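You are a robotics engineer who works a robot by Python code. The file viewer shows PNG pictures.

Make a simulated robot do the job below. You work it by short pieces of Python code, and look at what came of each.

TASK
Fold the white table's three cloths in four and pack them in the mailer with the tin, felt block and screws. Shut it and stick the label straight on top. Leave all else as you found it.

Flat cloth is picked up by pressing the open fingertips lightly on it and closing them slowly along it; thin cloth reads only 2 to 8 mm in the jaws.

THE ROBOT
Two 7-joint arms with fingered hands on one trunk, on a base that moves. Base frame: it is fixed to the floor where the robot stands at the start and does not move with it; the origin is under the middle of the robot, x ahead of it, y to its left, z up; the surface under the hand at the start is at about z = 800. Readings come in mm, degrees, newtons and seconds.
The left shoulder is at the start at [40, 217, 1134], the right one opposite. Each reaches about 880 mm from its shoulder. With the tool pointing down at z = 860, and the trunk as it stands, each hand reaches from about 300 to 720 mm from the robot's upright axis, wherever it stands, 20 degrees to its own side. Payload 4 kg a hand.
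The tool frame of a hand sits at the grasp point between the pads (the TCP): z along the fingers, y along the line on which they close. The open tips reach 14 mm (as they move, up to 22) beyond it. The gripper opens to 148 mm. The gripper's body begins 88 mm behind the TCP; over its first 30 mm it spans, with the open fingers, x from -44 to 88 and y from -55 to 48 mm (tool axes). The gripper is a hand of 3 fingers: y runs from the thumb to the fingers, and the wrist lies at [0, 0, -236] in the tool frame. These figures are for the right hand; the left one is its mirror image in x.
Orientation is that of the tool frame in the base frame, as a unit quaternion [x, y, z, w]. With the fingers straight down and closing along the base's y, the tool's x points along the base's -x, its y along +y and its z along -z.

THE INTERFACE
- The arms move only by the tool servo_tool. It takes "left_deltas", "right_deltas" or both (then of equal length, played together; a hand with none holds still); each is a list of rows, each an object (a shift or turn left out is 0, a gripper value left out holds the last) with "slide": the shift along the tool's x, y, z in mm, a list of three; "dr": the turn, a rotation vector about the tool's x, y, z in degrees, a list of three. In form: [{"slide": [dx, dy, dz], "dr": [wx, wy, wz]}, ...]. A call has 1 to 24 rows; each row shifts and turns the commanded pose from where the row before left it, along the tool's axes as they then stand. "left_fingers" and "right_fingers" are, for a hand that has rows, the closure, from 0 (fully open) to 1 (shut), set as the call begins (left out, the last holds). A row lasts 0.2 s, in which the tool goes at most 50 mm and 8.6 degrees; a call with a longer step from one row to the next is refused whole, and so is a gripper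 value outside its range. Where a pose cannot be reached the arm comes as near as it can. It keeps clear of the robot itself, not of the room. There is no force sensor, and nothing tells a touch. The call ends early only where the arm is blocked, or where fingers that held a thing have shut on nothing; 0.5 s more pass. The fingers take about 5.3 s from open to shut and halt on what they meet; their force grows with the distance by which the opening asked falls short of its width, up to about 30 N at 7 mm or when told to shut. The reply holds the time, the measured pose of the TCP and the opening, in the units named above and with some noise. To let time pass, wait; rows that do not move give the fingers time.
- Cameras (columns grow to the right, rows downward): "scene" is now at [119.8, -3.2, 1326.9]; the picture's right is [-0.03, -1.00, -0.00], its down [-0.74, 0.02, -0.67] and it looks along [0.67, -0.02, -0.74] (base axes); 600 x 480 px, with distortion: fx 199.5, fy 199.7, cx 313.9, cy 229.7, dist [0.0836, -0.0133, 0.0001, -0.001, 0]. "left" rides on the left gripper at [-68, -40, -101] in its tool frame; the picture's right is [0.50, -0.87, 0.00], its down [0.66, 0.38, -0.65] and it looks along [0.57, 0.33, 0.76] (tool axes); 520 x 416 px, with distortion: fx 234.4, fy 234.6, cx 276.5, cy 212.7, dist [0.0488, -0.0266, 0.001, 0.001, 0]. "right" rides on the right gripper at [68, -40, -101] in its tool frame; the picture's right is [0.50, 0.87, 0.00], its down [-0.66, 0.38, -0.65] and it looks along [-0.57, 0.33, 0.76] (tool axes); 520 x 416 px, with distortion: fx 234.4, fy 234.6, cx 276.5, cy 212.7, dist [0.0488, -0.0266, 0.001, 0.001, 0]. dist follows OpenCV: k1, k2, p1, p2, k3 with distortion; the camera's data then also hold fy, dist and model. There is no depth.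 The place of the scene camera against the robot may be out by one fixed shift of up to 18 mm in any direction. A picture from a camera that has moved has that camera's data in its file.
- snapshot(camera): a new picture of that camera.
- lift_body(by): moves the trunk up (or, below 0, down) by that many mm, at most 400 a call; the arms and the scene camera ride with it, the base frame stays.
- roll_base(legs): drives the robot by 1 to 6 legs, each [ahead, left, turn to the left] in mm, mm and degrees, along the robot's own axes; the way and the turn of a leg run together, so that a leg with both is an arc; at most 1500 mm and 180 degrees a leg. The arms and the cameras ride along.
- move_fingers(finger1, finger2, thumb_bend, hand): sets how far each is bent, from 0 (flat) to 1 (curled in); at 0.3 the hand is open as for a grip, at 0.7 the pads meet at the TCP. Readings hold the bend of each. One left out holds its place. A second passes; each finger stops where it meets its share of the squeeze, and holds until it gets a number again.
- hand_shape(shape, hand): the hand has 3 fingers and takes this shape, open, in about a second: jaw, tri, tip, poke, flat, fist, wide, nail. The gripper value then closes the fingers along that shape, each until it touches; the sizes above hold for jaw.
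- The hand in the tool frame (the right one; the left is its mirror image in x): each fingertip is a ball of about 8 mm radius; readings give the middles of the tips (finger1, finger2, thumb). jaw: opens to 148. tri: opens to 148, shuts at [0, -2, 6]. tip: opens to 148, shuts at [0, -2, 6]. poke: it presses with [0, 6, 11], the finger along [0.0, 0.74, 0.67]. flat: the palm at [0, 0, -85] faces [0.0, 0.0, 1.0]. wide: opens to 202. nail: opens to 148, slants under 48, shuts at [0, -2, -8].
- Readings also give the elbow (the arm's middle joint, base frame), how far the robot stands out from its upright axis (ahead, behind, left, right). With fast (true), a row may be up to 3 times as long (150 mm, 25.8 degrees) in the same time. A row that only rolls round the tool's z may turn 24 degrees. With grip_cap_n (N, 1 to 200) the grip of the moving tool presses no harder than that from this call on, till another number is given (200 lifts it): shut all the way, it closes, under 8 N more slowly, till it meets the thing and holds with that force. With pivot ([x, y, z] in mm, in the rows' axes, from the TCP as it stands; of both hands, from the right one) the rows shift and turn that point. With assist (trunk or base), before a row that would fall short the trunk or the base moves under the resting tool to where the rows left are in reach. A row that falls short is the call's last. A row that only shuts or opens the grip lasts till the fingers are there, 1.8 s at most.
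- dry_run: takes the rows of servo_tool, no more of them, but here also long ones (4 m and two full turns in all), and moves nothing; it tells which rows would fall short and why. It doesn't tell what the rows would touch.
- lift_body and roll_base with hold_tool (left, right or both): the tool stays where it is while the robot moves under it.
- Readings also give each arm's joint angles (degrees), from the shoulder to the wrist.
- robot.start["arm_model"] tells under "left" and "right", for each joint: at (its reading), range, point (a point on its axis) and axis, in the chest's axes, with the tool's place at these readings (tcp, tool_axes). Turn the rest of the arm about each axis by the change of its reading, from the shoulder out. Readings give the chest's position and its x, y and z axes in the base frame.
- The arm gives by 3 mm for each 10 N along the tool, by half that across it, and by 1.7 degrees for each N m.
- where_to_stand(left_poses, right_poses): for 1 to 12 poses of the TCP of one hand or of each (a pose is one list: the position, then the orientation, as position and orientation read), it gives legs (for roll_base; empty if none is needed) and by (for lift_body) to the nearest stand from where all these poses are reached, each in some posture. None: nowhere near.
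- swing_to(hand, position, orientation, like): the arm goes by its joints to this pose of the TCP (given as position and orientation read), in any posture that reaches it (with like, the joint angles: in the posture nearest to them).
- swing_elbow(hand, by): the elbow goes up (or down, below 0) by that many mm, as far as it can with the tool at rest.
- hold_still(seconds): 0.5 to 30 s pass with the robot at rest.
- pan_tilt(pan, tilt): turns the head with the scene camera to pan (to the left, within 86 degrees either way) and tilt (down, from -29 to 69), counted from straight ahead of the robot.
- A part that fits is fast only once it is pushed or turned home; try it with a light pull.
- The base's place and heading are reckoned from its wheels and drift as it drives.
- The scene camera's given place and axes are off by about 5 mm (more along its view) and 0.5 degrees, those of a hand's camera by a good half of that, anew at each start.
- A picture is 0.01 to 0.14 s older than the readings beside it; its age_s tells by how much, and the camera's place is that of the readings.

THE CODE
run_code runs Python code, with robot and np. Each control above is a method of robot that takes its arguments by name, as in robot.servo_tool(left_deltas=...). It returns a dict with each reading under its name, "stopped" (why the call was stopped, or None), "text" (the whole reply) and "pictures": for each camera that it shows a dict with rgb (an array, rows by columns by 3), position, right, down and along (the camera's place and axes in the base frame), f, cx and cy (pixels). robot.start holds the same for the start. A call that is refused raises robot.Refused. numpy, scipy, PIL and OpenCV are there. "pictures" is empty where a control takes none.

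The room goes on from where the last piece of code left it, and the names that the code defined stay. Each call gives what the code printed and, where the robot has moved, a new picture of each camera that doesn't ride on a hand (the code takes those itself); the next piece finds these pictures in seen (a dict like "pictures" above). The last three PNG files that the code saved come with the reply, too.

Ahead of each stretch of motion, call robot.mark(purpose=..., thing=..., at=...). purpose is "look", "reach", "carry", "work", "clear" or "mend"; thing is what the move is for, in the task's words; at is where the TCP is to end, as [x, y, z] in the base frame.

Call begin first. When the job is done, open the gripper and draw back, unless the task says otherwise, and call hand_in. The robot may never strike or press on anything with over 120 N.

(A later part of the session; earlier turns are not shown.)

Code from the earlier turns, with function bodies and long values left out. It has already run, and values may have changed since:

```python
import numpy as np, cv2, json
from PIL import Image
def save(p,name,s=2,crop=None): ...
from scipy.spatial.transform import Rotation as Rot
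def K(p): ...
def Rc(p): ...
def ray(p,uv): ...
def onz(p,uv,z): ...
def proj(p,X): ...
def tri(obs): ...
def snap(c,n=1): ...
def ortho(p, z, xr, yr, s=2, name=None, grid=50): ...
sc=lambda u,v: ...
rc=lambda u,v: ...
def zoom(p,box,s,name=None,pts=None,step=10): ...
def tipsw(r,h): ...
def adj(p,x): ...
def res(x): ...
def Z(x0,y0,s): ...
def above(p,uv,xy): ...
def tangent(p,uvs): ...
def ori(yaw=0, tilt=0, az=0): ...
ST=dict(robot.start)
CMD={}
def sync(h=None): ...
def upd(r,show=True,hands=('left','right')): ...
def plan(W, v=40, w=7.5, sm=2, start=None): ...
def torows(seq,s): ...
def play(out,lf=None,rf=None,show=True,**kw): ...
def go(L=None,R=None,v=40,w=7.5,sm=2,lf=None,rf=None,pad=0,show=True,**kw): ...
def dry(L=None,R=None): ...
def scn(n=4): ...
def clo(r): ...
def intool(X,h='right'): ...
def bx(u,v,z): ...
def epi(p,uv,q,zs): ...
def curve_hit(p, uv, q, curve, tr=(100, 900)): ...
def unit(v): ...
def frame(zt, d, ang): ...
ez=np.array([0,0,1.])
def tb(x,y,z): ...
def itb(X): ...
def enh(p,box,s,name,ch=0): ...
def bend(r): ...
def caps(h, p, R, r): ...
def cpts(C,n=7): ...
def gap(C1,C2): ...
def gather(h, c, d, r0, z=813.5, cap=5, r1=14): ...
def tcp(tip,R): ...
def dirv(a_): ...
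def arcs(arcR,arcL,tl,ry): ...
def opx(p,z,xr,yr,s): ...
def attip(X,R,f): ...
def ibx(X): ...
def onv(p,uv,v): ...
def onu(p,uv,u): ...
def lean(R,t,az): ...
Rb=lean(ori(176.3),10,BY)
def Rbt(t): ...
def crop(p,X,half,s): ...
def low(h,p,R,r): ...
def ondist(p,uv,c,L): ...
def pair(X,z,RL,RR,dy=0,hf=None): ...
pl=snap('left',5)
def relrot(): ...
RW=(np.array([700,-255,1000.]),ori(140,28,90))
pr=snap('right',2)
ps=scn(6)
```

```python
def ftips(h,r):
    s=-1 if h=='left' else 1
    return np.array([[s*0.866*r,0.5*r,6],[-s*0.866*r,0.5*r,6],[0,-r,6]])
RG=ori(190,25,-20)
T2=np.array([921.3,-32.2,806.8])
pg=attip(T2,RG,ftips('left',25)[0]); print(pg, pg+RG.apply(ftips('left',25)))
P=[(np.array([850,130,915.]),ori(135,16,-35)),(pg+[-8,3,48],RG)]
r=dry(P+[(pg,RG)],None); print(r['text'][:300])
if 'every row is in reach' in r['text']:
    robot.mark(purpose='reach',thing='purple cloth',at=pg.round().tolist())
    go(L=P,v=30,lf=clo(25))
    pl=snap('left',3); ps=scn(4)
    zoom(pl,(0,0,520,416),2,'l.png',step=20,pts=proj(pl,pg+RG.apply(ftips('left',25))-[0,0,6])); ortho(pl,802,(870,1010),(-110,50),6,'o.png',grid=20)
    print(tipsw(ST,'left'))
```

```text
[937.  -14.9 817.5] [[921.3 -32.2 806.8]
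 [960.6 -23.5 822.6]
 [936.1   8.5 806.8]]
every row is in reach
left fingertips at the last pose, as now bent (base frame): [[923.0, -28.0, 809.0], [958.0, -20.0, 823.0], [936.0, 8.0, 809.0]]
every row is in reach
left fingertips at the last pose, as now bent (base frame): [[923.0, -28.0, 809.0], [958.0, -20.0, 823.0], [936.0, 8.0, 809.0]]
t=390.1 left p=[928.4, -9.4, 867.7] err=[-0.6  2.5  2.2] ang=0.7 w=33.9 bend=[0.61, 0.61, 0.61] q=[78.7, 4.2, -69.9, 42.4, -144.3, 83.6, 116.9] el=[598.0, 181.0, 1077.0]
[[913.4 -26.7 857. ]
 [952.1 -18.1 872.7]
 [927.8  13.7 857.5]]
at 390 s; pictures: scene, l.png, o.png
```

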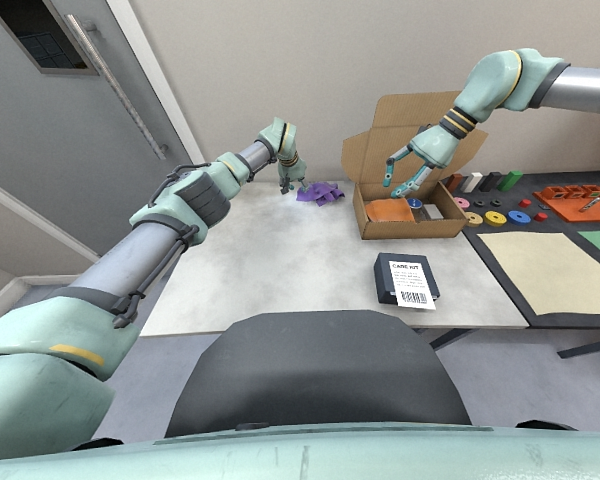

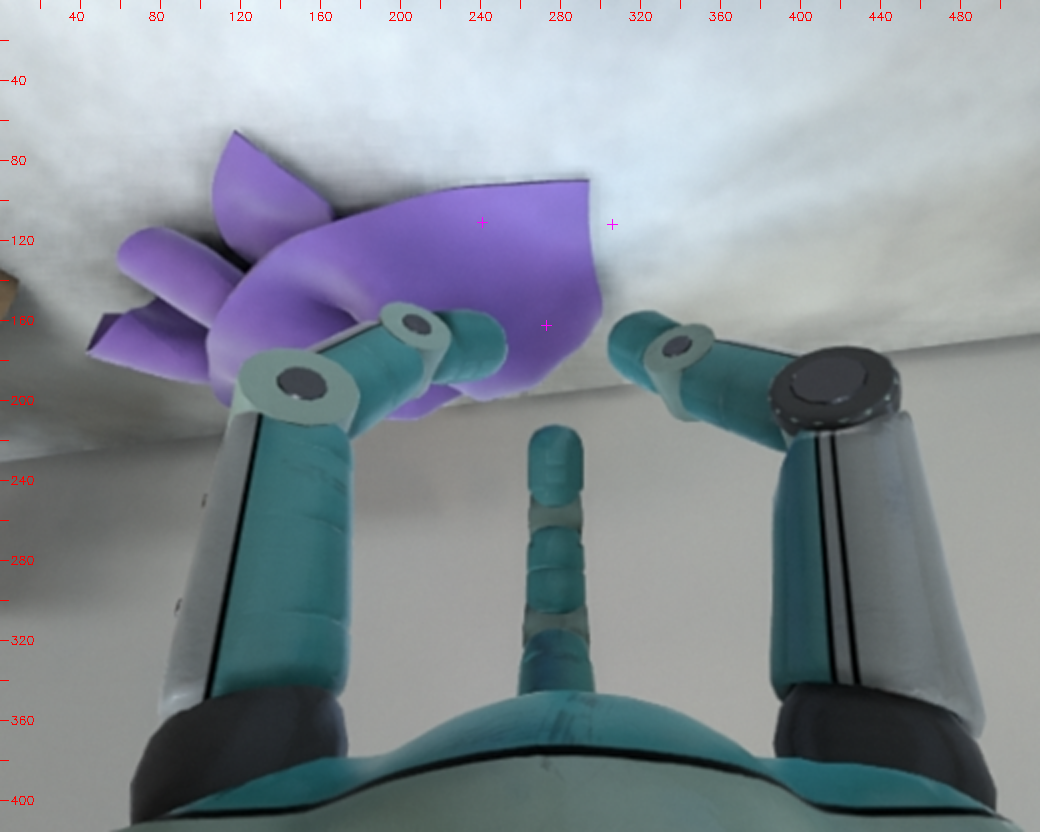

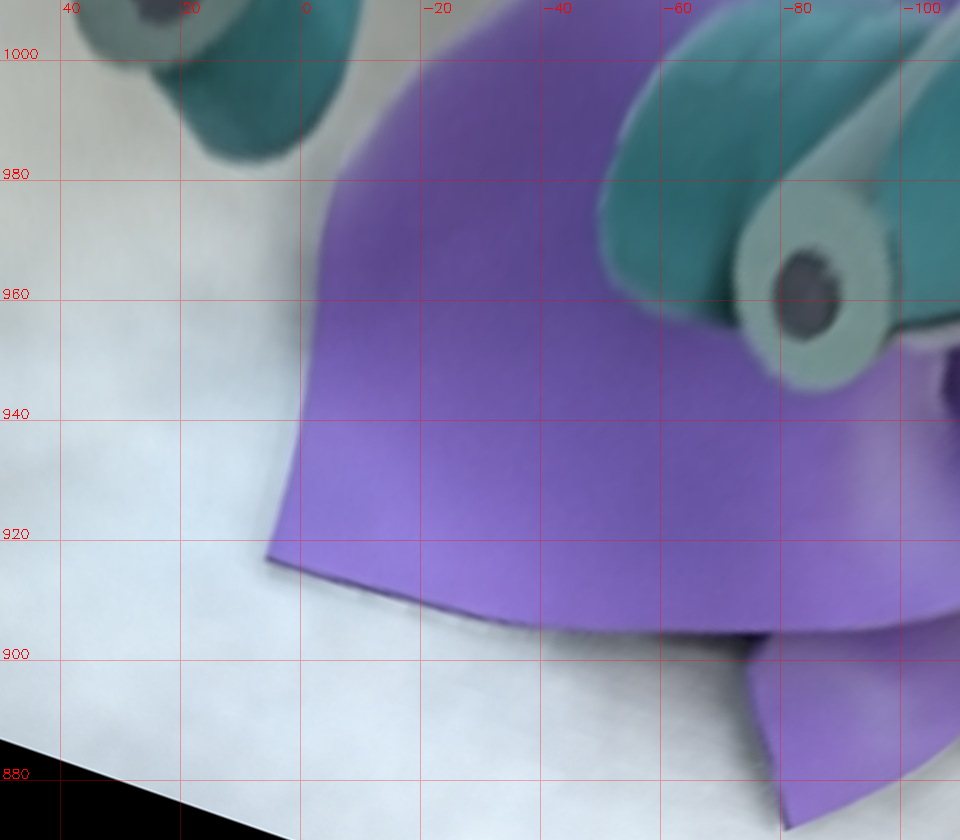

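```python
RG=lean(ori(192,25,-18),2.0,-108)
T2=np.array([919.3,-34.3,807.3])
pg=attip(T2,RG,ftips('left',25)[0]); print(pg+RG.apply(ftips('left',25)))
go(L=[(pg+[0,0,12],RG),(pg,RG)],v=[14,6]); print(tipsw(ST,'left'))
p0=snap('left',1)
T2b=T2+[0,0,-0.4]
go(L=[(attip(T2b,RG,ftips('left',13)[0]),RG)],v=2.8,sm=0,lf=clo(13),grip_cap_n=12); print(tipsw(ST,'left'))
p1=snap('left',1)
go(L=[(attip(T2b+[0,0,1.0],RG,ftips('left',10)[0]),RG)],v=1.0,sm=0,lf=1.0,grip_cap_n=8); print(tipsw(ST,'left'), ST['left_fingertips'])
p2=snap('left',2)
Image.fromarray(np.hstack([zoom(p,(170,90,380,290),2) for p in (p0,p1,p2)])).save('l.png')
```

```text
[[919.3 -34.3 807.3]
 [958.5 -23.7 822.4]
 [932.7   6.9 805.8]]
t=392.1 left p=[934.9, -13.8, 821.1] err=[0.4 2.3 3.8] ang=0.6 w=33.9 bend=[0.61, 0.61, 0.61] q=[75.4, -0.2, -67.6, 31.7, -143.0, 75.5, 116.2] el=[591.0, 154.0, 1058.0]
[[920.5 -31.9 810.9]
 [958.9 -21.5 826.2]
 [932.4   8.3 810.4]]
STOPPED stopped in row 5 (left hand): the held thing left the tool; the commanded pose is now the measured one
time: 393.3
left_position: [927.6, -20.7, 817.2]
left_orientation: [0.97, 0.111, 0.189, 0.105]
left_grip_width: 12.9
left_shape: jaw
left_bend: [0.71, 0.71, 0.67]
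left_fingertips: [[-7.0, 3.7, 2.7], [8.0, 3.6, 2.4], [0.1, -11.2, 4.6]]
left_joint angles: [74.4, 0.9, -68.4, 36.0, -144.2, 76.6, 119.2]
left_elbow: [590.0, 161.0, 1051.0]
right_position: [699.4, -256.9, 1001.4]
right_orientation: [0.912, -0.331, -0.083, -0.229]
right_grip_width: 26.6
right_shape: jaw
right_bend: [0.63, 0.63, 0.63]
right_fingertips: [[17.2, 10.2, 6.0], [-18.2, 9.8, 5.3], [0.3, -20.5, 6.6]]
right_joint angles: [110.3,
t=393.3 left p=[927.6, -20.7, 817.2] err=[1.5 3.7 2.5] ang=0.7 w=12.9 bend=[0.71, 0.71, 0.67] q=[74.4, 0.9, -68.4, 36.0, -144.2, 76.6, 119.2] el=[590.0, 161.0, 1051.0]
[[923.  -26.4 813.3]
 [936.4 -22.5 818.7]
 [927.5 -10.7 810.3]]
t=395.3 left p=[924.1, -25.7, 818.1] err=[0.1 0.7 3. ] ang=0.3 w=0.0 bend=[0.7, 0.69, 0.7] q=[75.2, 1.5, -72.4, 38.0, -141.4, 75.5, 121.5] el=[591.0, 164.0, 1053.0]
[[923.6 -32.2 809.4]
 [934.1 -29.1 813.6]
 [925.5 -20.9 810.6]] [[-5.1, 4.0, 8.7], [6.6, 3.8, 8.6], [-0.2, -6.2, 6.6]]
at 395 s; pictures: scene, l.png
```

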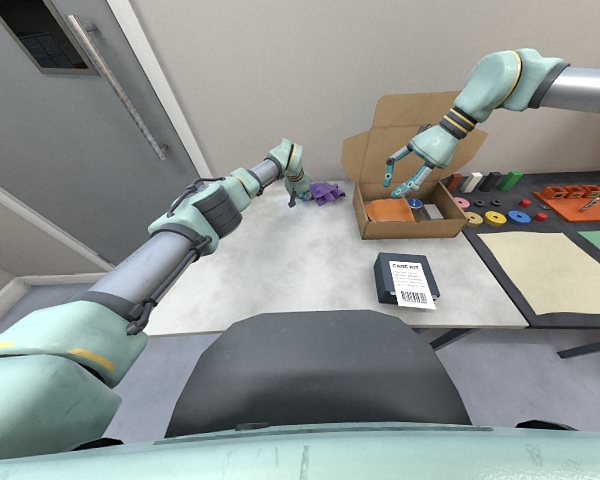

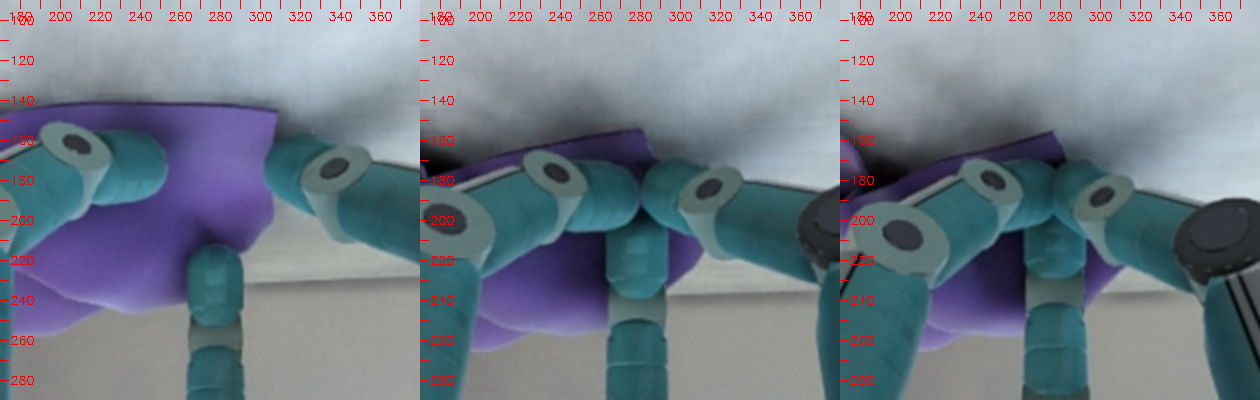

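```python
pl=snap('left',4); ps=scn(6)
zoom(pl,(60,60,400,300),3,'l.png',step=20); ortho(pl,802,(870,1010),(-130,30),6,'o.png',grid=20)
zoom(ps,(280,165,354,214),13,'s.png',step=5)
print(onz(pl,[(276.5,156),(282,168),(230,167),(185,181)],802), CMD['left'][0])
```

```text
[[907.6 -20.5 802. ]
 [918.4 -20.8 802. ]
 [910.1 -48.3 802. ]
 [916.4 -82.6 802. ]] [924.  -26.4 815.1]
at 395 s; pictures: l.png, o.png, s.png
```

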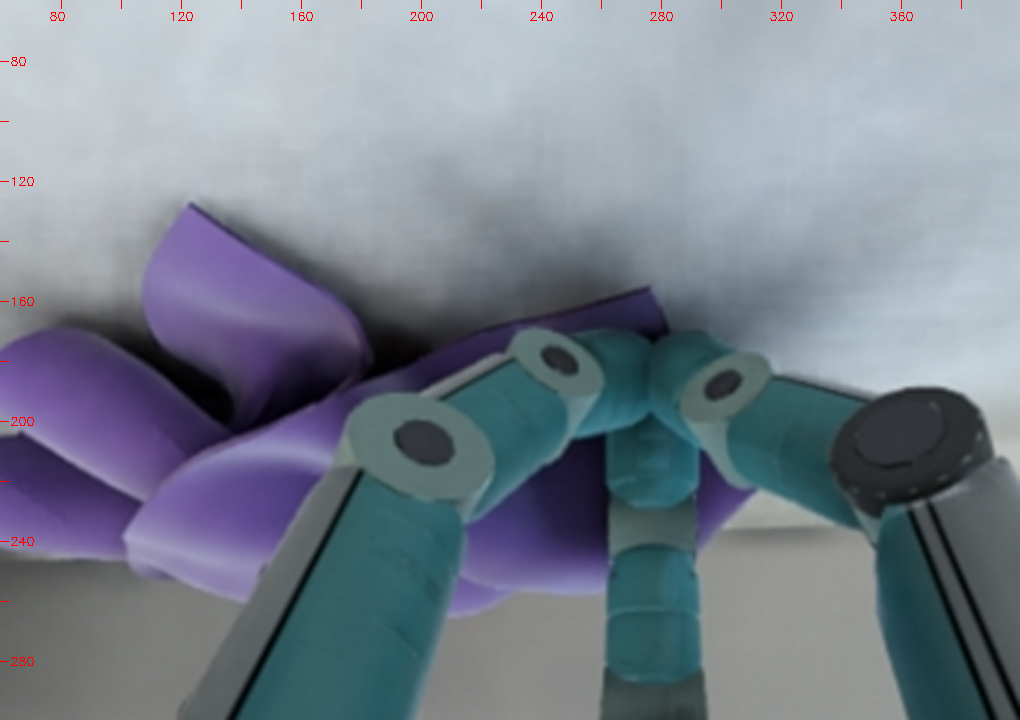

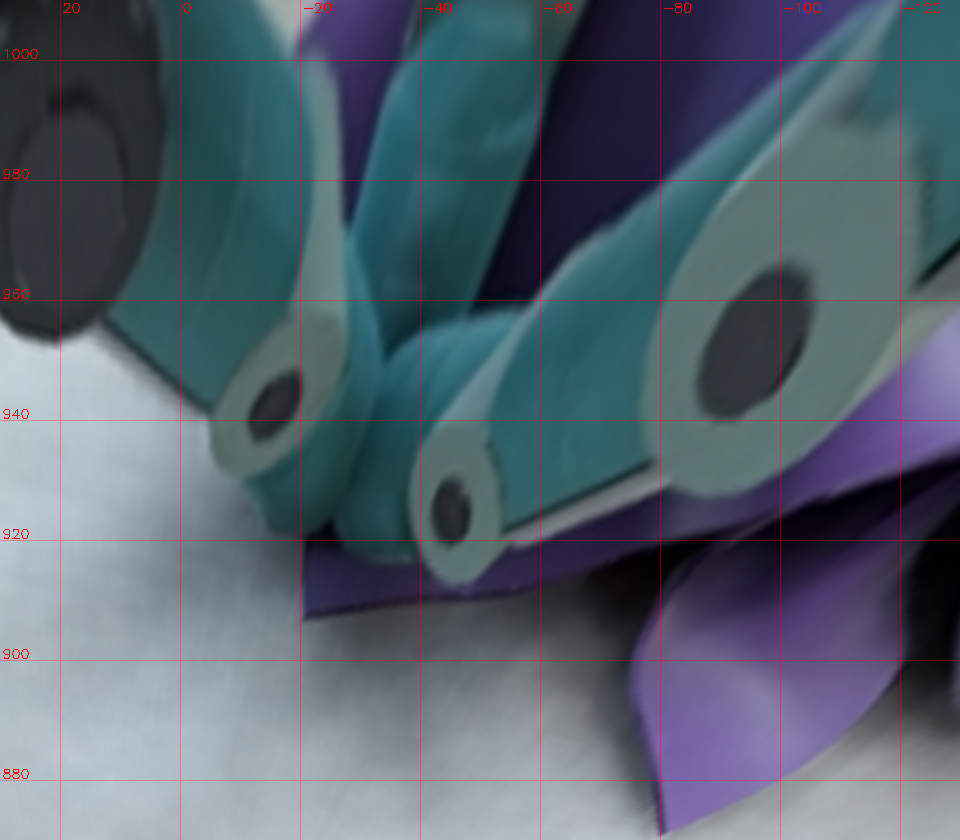

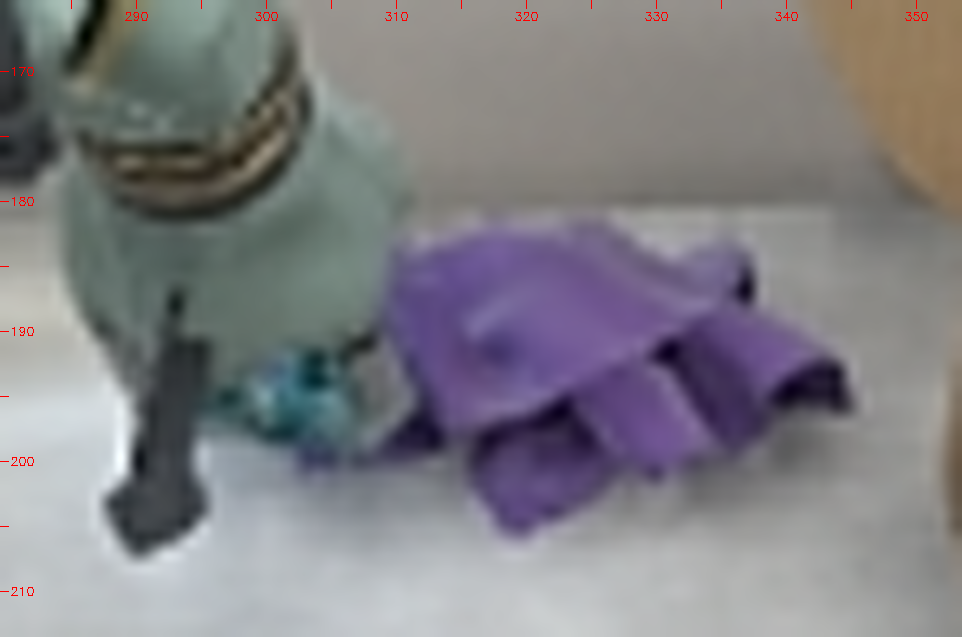

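```python
f1=np.array(ST['left_fingertips'][0]); 
RV=ori(190,0,0)
Ta=np.array([923.3,-32.6,805.6]); Tb=np.array([822,10,806.2])
from scipy.spatial.transform import Slerp
sl=Slerp([0,1],Rot.concatenate([CMD['left'][1],RV]))
P=[]
for s in np.linspace(0,1,7):
    R=sl(s); P.append((attip(Ta+(Tb-Ta)*s,R,f1),R))
r=dry(P,None); print(r['text'][:200])
if 'every row is in reach' in r['text']:
    robot.mark(purpose='mend',thing='purple cloth',at=P[-1][0].round().tolist())
    go(L=P,v=[1.5]+[9]*6,w=4,sm=1); print(tipsw(ST,'left'),ST['left_fingertips'])
    pl=snap('left',3); ps=scn(5)
    zoom(pl,(0,0,520,416),2,'l.png',step=20); ortho(pl,802,(770,950),(-100,70),5,'o.png',grid=20)
    zoom(ps,(260,160,360,230),10,'s.png',step=5)
```

```text
every row is in reach
left fingertips at the last pose, as now bent (base frame): [[821.0, 11.0, 806.0], [832.0, 12.0, 806.0], [824.0, 21.0, 807.0]]
every row is in reach
left fingertips at the last pose, as now bent (base frame): [[821.0, 11.0, 806.0], [832.0, 12.0, 806.0], [824.0, 21.0, 807.0]]
t=398.5 left p=[826.4, 15.2, 817.9] err=[0.1 0.4 3. ] ang=0.7 w=0.0 bend=[0.7, 0.69, 0.7] q=[79.7, 5.4, -82.5, 45.1, -134.9, 104.6, 110.6] el=[598.0, 187.0, 1076.0]
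[[822.2  10.3 809.2]
 [833.6  12.6 809.4]
 [825.1  21.2 811.2]] [[-5.1, 4.0, 8.7], [6.6, 3.8, 8.6], [-0.2, -6.2, 6.6]]
at 399 s; pictures: scene, l.png, o.png, s.png
```

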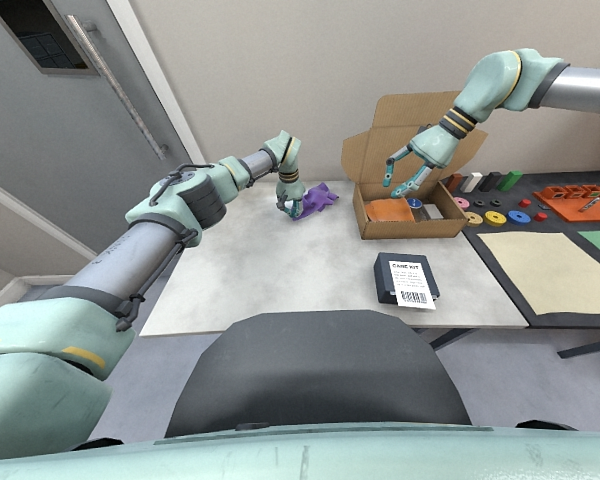

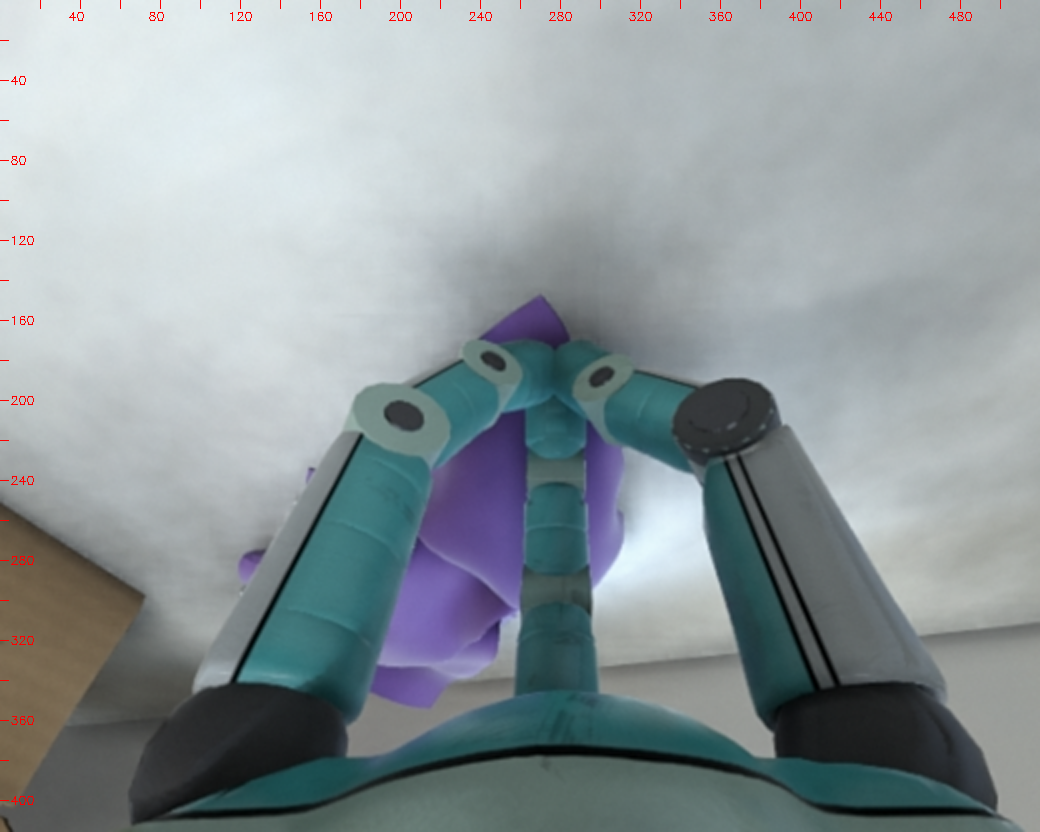

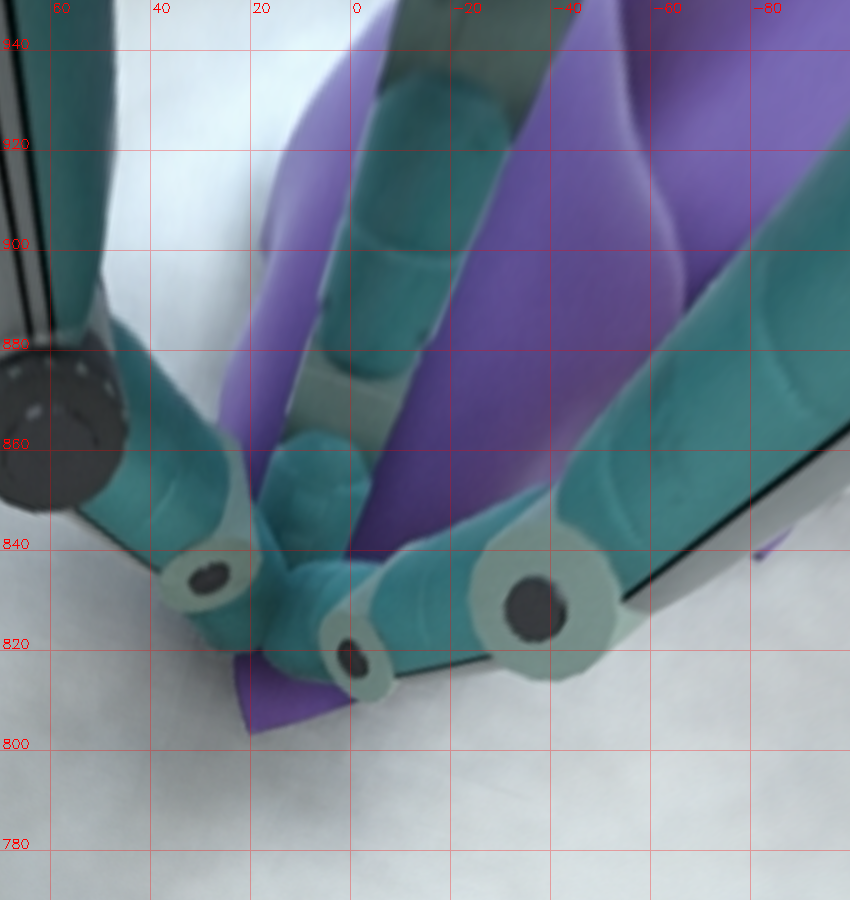

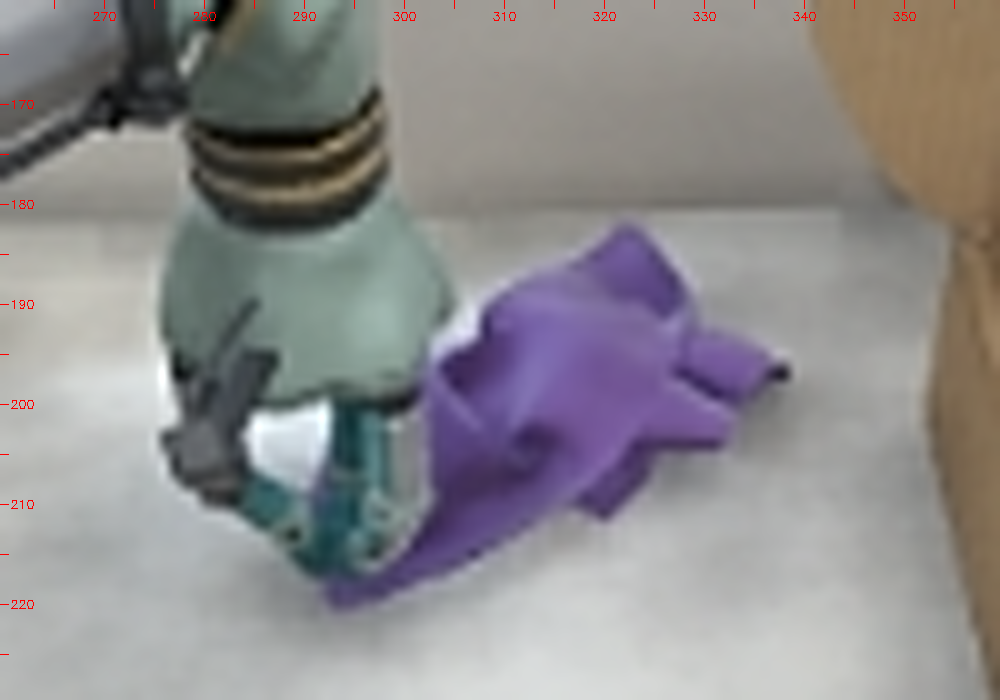

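```python
RV=ori(179,0,0); dg=dirv(-31)
cc=np.array([803.5,20,0])+9*dg
robot.mark(purpose='reach',thing='purple cloth',at=[round(cc[0]),round(cc[1]),812])
go(L=[(CMD['left'][0]+[-1,0,9],None),(cc+829*ez,RV)],v=8)
r=robot.move_fingers(finger1=bend(10),finger2=bend(34),thumb_bend=bend(10),hand='left'); upd(r,hands=[])
print(ST['left_fingertips'],tipsw(ST,'left'))
pl=snap('left',3); ps=scn(4)
T=tipsw(ST,'left').copy(); T[:,2]=802
zoom(pl,(130,60,420,330),3,'l.png',step=20,pts=proj(pl,T)); ortho(pl,802,(770,900),(-60,70),6,'o.png',grid=20)
```

```text
t=401.1 left p=[810.0, 15.8, 828.8] err=[-1.2  0.4 -0.2] ang=0.2 w=0.0 bend=[0.7, 0.69, 0.7] q=[80.9, 8.5, -84.5, 53.8, -133.7, 106.3, 104.5] el=[600.0, 207.0, 1083.0]
[[-10.0, 6.1, 6.4], [15.2, 9.7, 7.7], [-0.1, -11.9, 6.0]] [[800.2  10.  821.5]
 [825.4   6.1 820.2]
 [810.4  27.9 821.9]]
at 402 s; pictures: scene, l.png, o.png
```

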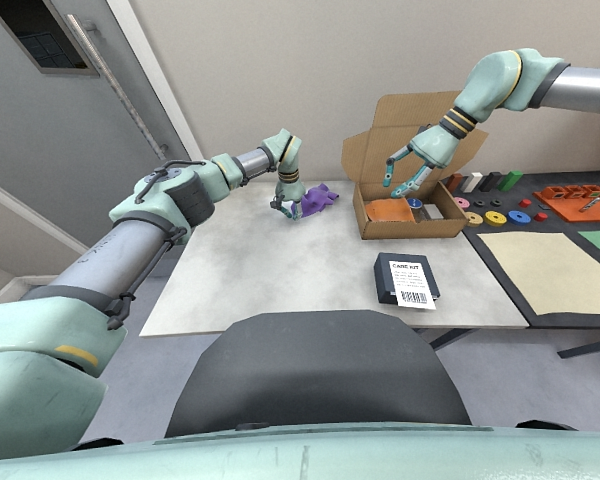

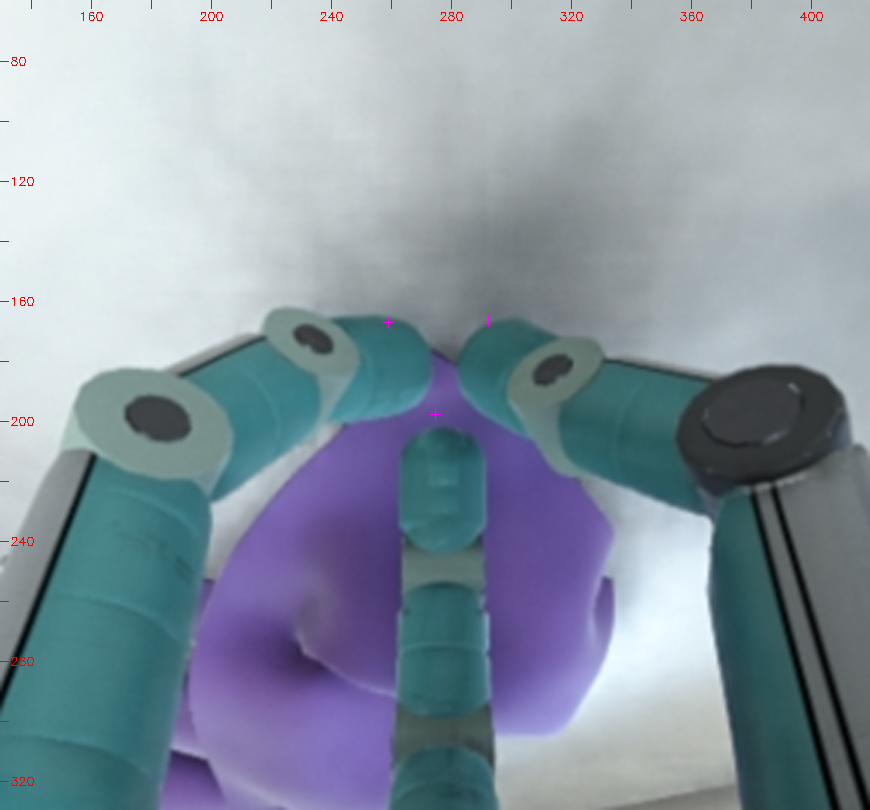

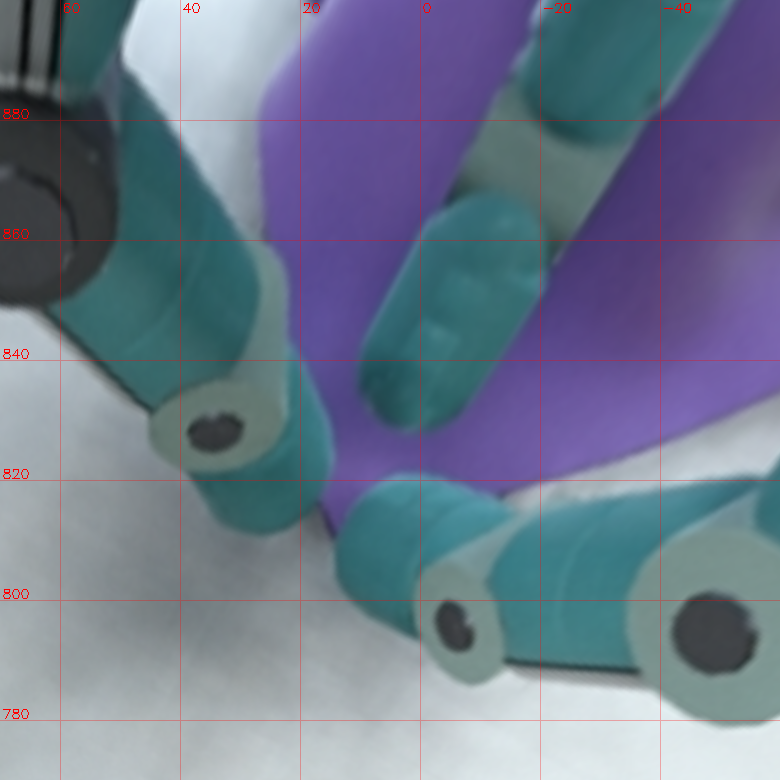

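```python
r=robot.snapshot(camera='left'); print({k:r[k] for k in r if k.startswith('left_') and 'joint' not in k})
pl=snap('left',4); ps=scn(8)
zoom(pl,(230,150,330,230),9,'l.png',step=10); zoom(ps,(275,195,325,230),18,'s.png',step=5,pts=proj(ps,np.array([[803.5,20,802],[809,13,802],[803.5,20,812]])))
print(bend(34),bend(10))
```

```text
{}
0.5594594594594595 0.6891891891891893
at 402 s; pictures: l.png, s.png
```

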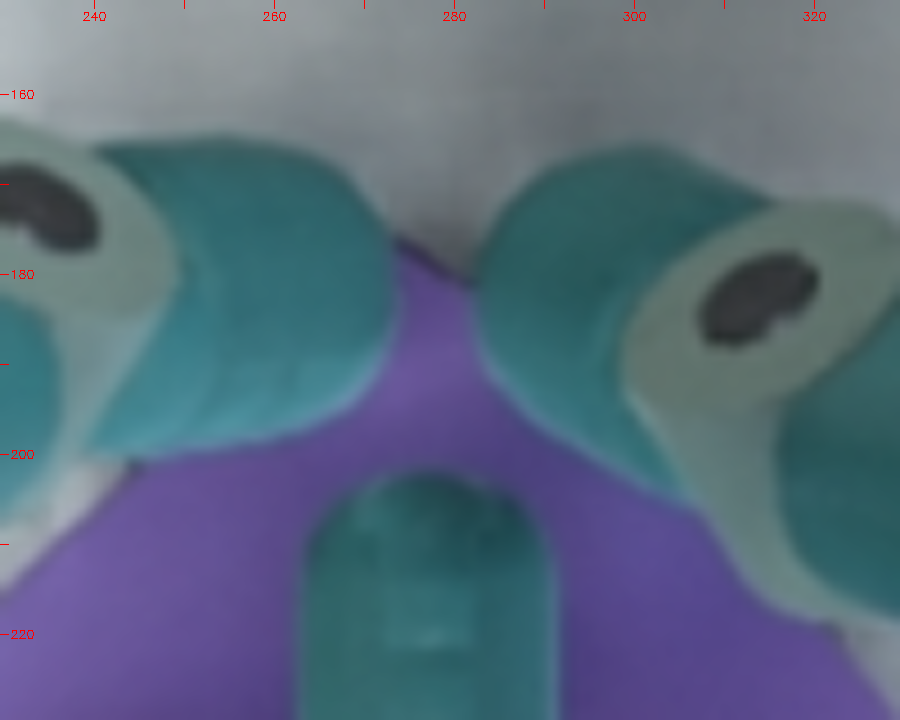

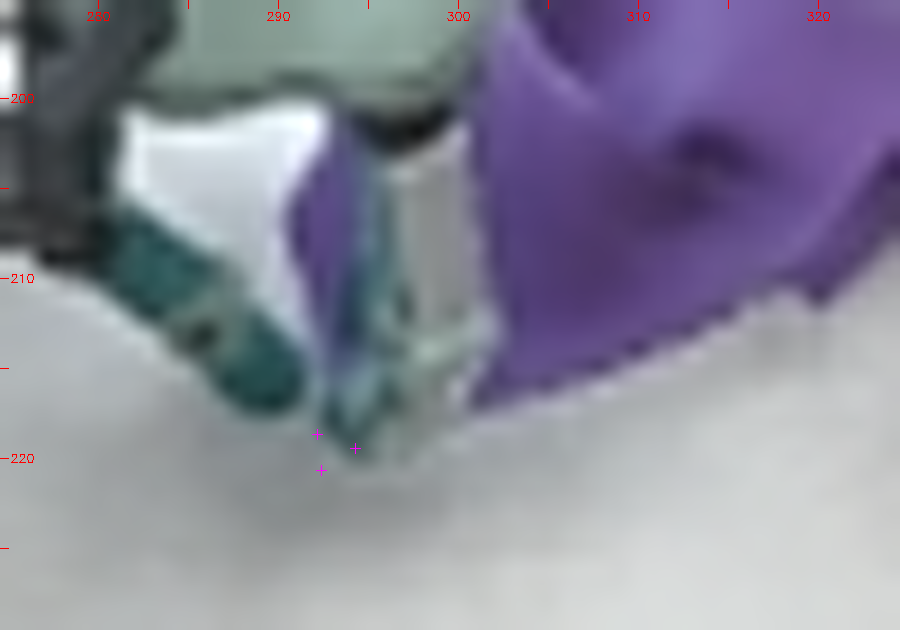

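```python
print(ST['left_bend'],ST['time'],ST['left_grip_width'],ST['stopped']); print(ST.get('text')); print(r['text'][:600])
rr=robot.dry_run(left_deltas=[{"slide":[0,0,0]}]); print(rr['text'][:500])
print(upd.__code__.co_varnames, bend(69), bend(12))
```

```text
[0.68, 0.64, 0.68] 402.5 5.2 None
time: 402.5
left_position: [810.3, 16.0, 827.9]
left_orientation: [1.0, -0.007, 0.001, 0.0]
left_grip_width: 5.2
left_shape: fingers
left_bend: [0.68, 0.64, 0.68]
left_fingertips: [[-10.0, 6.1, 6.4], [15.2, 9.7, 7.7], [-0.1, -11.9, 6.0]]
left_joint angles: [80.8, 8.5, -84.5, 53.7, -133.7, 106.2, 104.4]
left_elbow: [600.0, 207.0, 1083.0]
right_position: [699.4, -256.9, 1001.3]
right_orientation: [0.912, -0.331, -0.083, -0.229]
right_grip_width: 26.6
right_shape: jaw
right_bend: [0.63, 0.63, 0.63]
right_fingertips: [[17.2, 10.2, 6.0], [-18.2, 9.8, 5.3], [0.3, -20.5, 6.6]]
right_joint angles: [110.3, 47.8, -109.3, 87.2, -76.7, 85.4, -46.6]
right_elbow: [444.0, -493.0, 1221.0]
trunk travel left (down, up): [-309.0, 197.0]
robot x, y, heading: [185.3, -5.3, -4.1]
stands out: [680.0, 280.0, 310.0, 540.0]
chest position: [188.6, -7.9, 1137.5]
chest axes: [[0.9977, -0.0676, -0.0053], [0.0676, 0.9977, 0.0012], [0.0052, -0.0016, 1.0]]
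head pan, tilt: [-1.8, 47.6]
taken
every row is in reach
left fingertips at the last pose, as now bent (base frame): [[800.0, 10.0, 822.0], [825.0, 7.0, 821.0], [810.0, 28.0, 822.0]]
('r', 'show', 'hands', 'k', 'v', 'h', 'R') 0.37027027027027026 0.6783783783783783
at 402 s; pictures: scene
```

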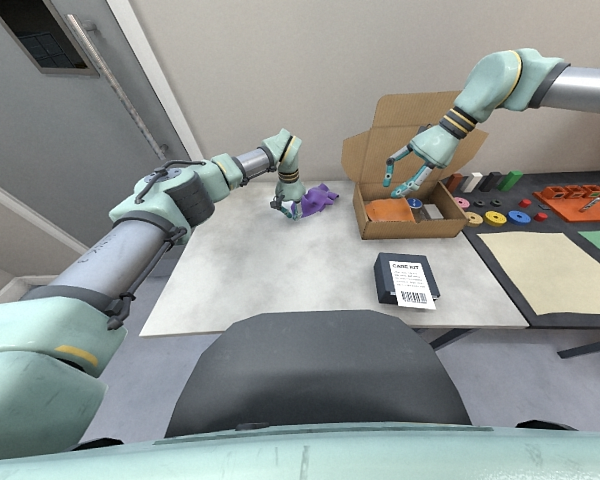

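```python
r=robot.move_fingers(finger2=bend(34),hand='left'); upd(r,hands=[])
print(ST['left_bend'],ST['left_fingertips'])
if ST['left_bend'][1]<0.58:
    cc=np.array([809,13,0])+9.5*dirv(-29); RV=ori(181,0,0)
    go(L=[(cc+820*ez,RV),(cc+811.8*ez,RV)],v=[6,4],grip_cap_n=20); print(tipsw(ST,'left'),ST['left_fingertips'])
    pl=snap('left',3)
    zoom(pl,(130,60,420,330),3,'l.png',step=20)
```

```text
[0.68, 0.58, 0.68] [[-10.0, 6.1, 6.4], [25.7, 14.9, 5.7], [-0.1, -11.9, 6.0]]
at 404 s; pictures: scene
```

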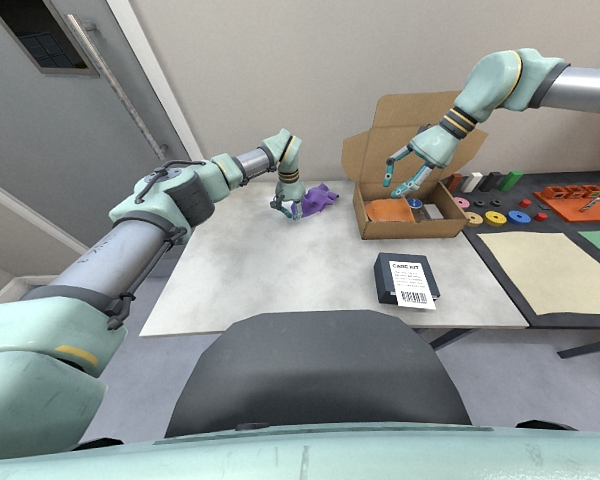

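```python
cc=np.array([809,13,0])+11.5*dirv(-29)+[0,-0.7,0]; RV=ori(181,0,0)
go(L=[(cc+820*ez,RV),(cc+811.8*ez,RV)],v=[7,4],grip_cap_n=20); print(tipsw(ST,'left'),ST['left_fingertips'])
p0=snap('left',1)
r=robot.move_fingers(finger2=bend(13),hand='left'); upd(r,hands=[]); print(ST['left_fingertips'],ST['left_position'])
p1=snap('left',2)
Image.fromarray(np.hstack([zoom(p,(180,110,380,290),3) for p in (p0,p1)])).save('l.png')
```

```text
t=405.6 left p=[819.1, 6.5, 815.0] err=[ 0.  -0.2  3.2] ang=0.2 w=5.2 bend=[0.68, 0.56, 0.68] q=[79.8, 4.8, -84.2, 46.4, -133.7, 104.2, 103.5] el=[598.0, 184.0, 1077.0]
[[809.1   1.3 809.2]
 [850.   -9.8 810.2]
 [818.8  18.4 809. ]] [[-10.1, 5.0, 5.8], [30.6, 16.9, 4.9], [-0.1, -11.9, 6.0]]
[[-10.2, 6.7, 5.1], [12.1, 7.1, 4.6], [-0.3, -12.4, 5.0]] [819.1, 6.9, 814.7]
at 407 s; pictures: scene, l.png
```

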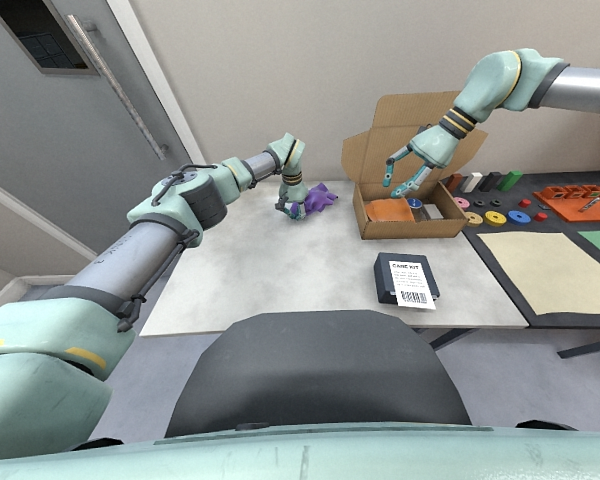

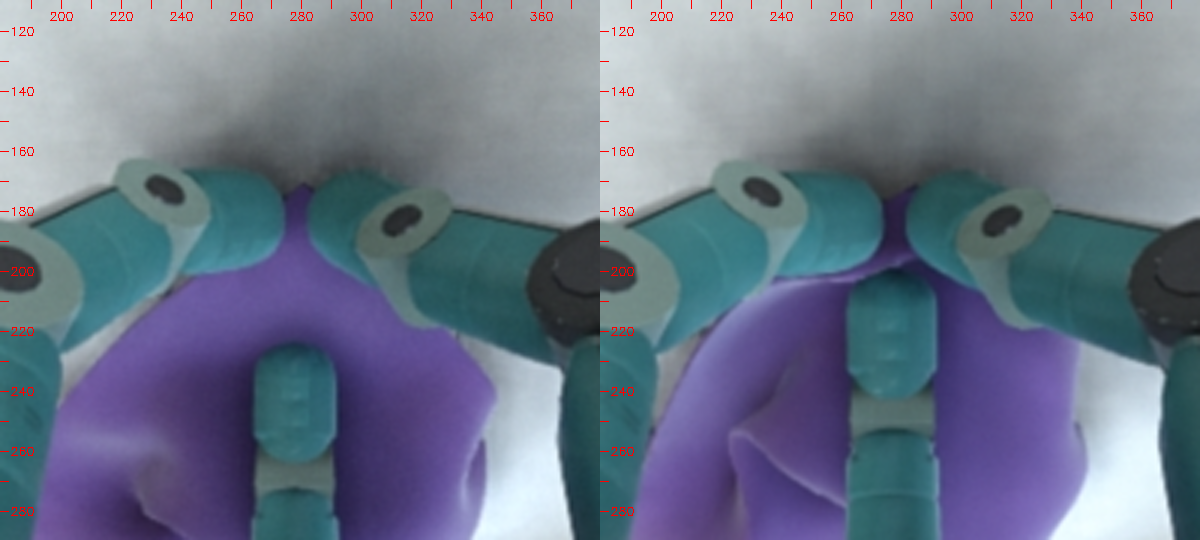

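```python
c0=CMD['left'][0].copy()
go(L=[(c0+[0,0,0.6],None)],v=0.15,sm=0,lf=1.0,grip_cap_n=8); print(ST['left_fingertips'])
p0=snap('left',1)
robot.mark(purpose='work',thing='purple cloth',at=[812,14,860])
go(L=[(c0+[0,0,10],None),(c0+[-5,6,45],None)],v=[5,12]); print(ST['left_fingertips'])
p1=snap('left',2); ps=scn(4)
Image.fromarray(np.hstack([zoom(p,(180,110,380,290),3) for p in (p0,p1)])).save('l.png'); zoom(ps,(260,160,360,230),10,'s.png',step=5)
```

```text
t=408.0 left p=[818.4, 6.8, 816.4] err=[-0.7  0.1  4. ] ang=0.1 w=0.0 bend=[0.7, 0.67, 0.7] q=[80.0, 4.8, -84.3, 46.1, -133.6, 104.5, 103.2] el=[598.1, 183.0, 1077.0]
[[-6.4, 2.2, 7.1], [10.0, 7.2, 6.6], [0.8, -5.3, 7.3]]
t=409.8 left p=[812.9, 13.2, 856.2] err=[-1.2  0.5 -0.6] ang=0.3 w=0.0 bend=[0.7, 0.67, 0.7] q=[83.8, 7.9, -84.9, 53.0, -132.7, 109.0, 104.6] el=[602.0, 203.0, 1101.0]
[[-6.4, 2.2, 7.1], [10.0, 7.2, 6.6], [0.8, -5.3, 7.3]]
at 410 s; pictures: scene, l.png, s.png
```

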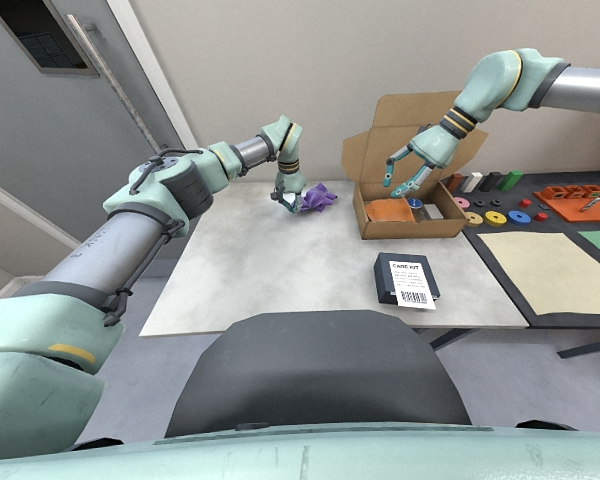

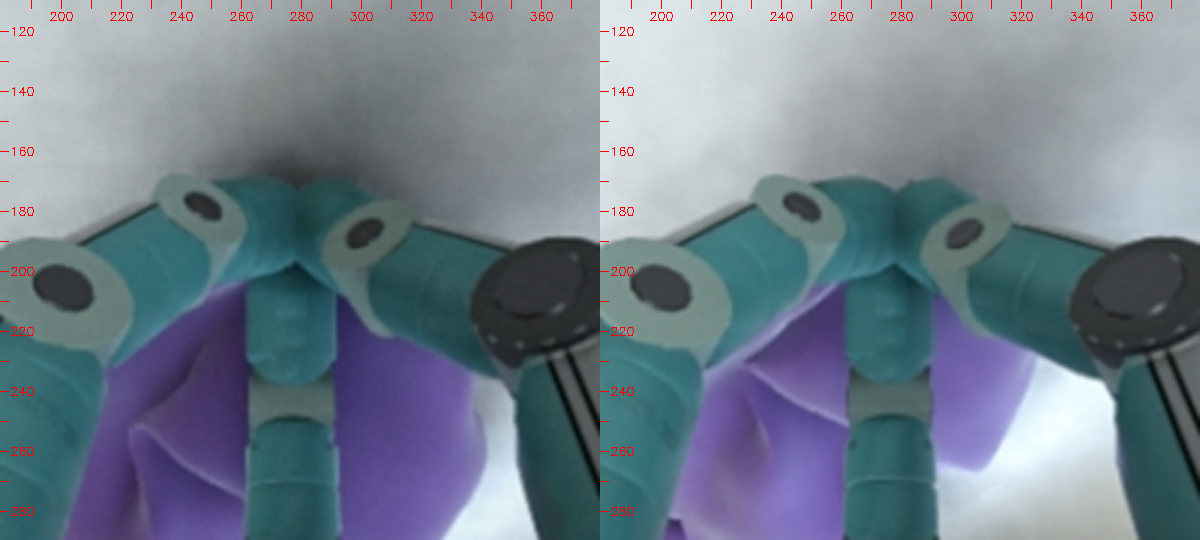

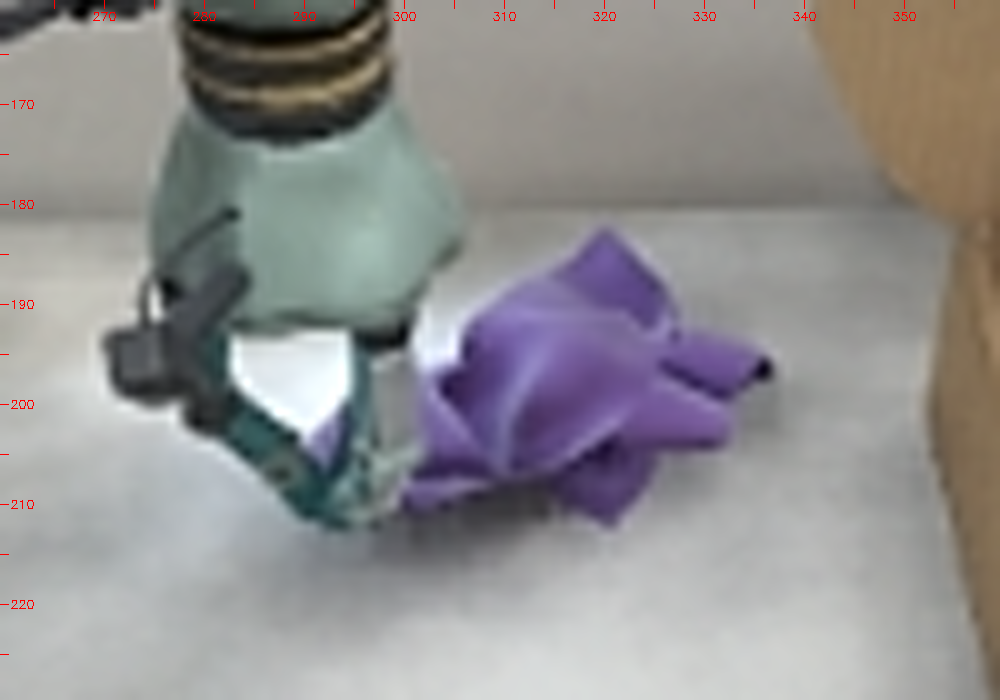

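```python
PL=[(np.array([800,35,930.]),ori(170,2,-85)),(np.array([765,110,1060.]),ori(140,12,-85)),(np.array([722,205,1172.]),ori(105,28,-85))]
PR=[(np.array([700,-245,1000.]),ori(136,30,90)),(np.array([700,-170,1000.]),ori(118,42,94)),(np.array([698,-70,1000.]),ori(100,55,97))]
r=dry(PL,PR); print(r['text'][:400])
if 'fall short' not in r['text']:
    robot.mark(purpose='work',thing='purple cloth',at=[722,205,1172])
    go(L=PL,R=PR,v=[16,22,22],pad=3); print(ST['left_fingertips'])
    pl=snap('left',2); pr=snap('right',2); ps=scn(5)
    zoom(pl,(0,0,520,416),2,'l.png',step=20); zoom(pr,(0,0,520,416),2,'r.png',step=20); zoom(ps,(160,80,330,270),5,'s.png')
```

```text
every row is in reach
left fingertips at the last pose, as now bent (base frame): [[716.0, 207.0, 1162.0], [716.0, 192.0, 1170.0], [726.0, 204.0, 1164.0]]
right fingertips at the last pose, as now bent (base frame): [[688.0, -77.0, 984.0], [684.0, -57.0, 1013.0], [717.0, -62.0, 1000.0]]
every row is in reach
left fingertips at the last pose, as now bent (base frame): [[716.0, 207.0, 1162.0], [716.0, 192.0, 1170.0], [726.0, 204.0, 1164.0]]
right fingertips at the last pose, as now bent (base frame): [[688.0, -77.0, 984.0], [684.0, -57.0, 1013.0], [717.0, -62.0, 1000.0]]
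t=415.5 left p=[719.9, 205.6, 1170.6] err=[-2.1  0.6 -1.4] ang=0.2 w=0.0 bend=[0.7, 0.67, 0.7] q=[110.1, 48.0, -76.3, 79.1, -103.8, 123.4, 18.2] el=[501.0, 442.0, 1237.0]
t=415.5 right p=[697.6, -70.1, 1001.9] err=[-0.4 -0.1  1.9] ang=0.2 w=26.6 bend=[0.63, 0.63, 0.63] q=[95.6, 37.0, -99.1, 87.7, -52.0, 64.4, -0.9] el=[503.0, -441.0, 1164.0]
[[-5.7, 2.7, 7.3], [10.0, 7.2, 6.6], [0.8, -5.3, 7.3]]
at 416 s; pictures: scene, l.png, r.png, s.png
```

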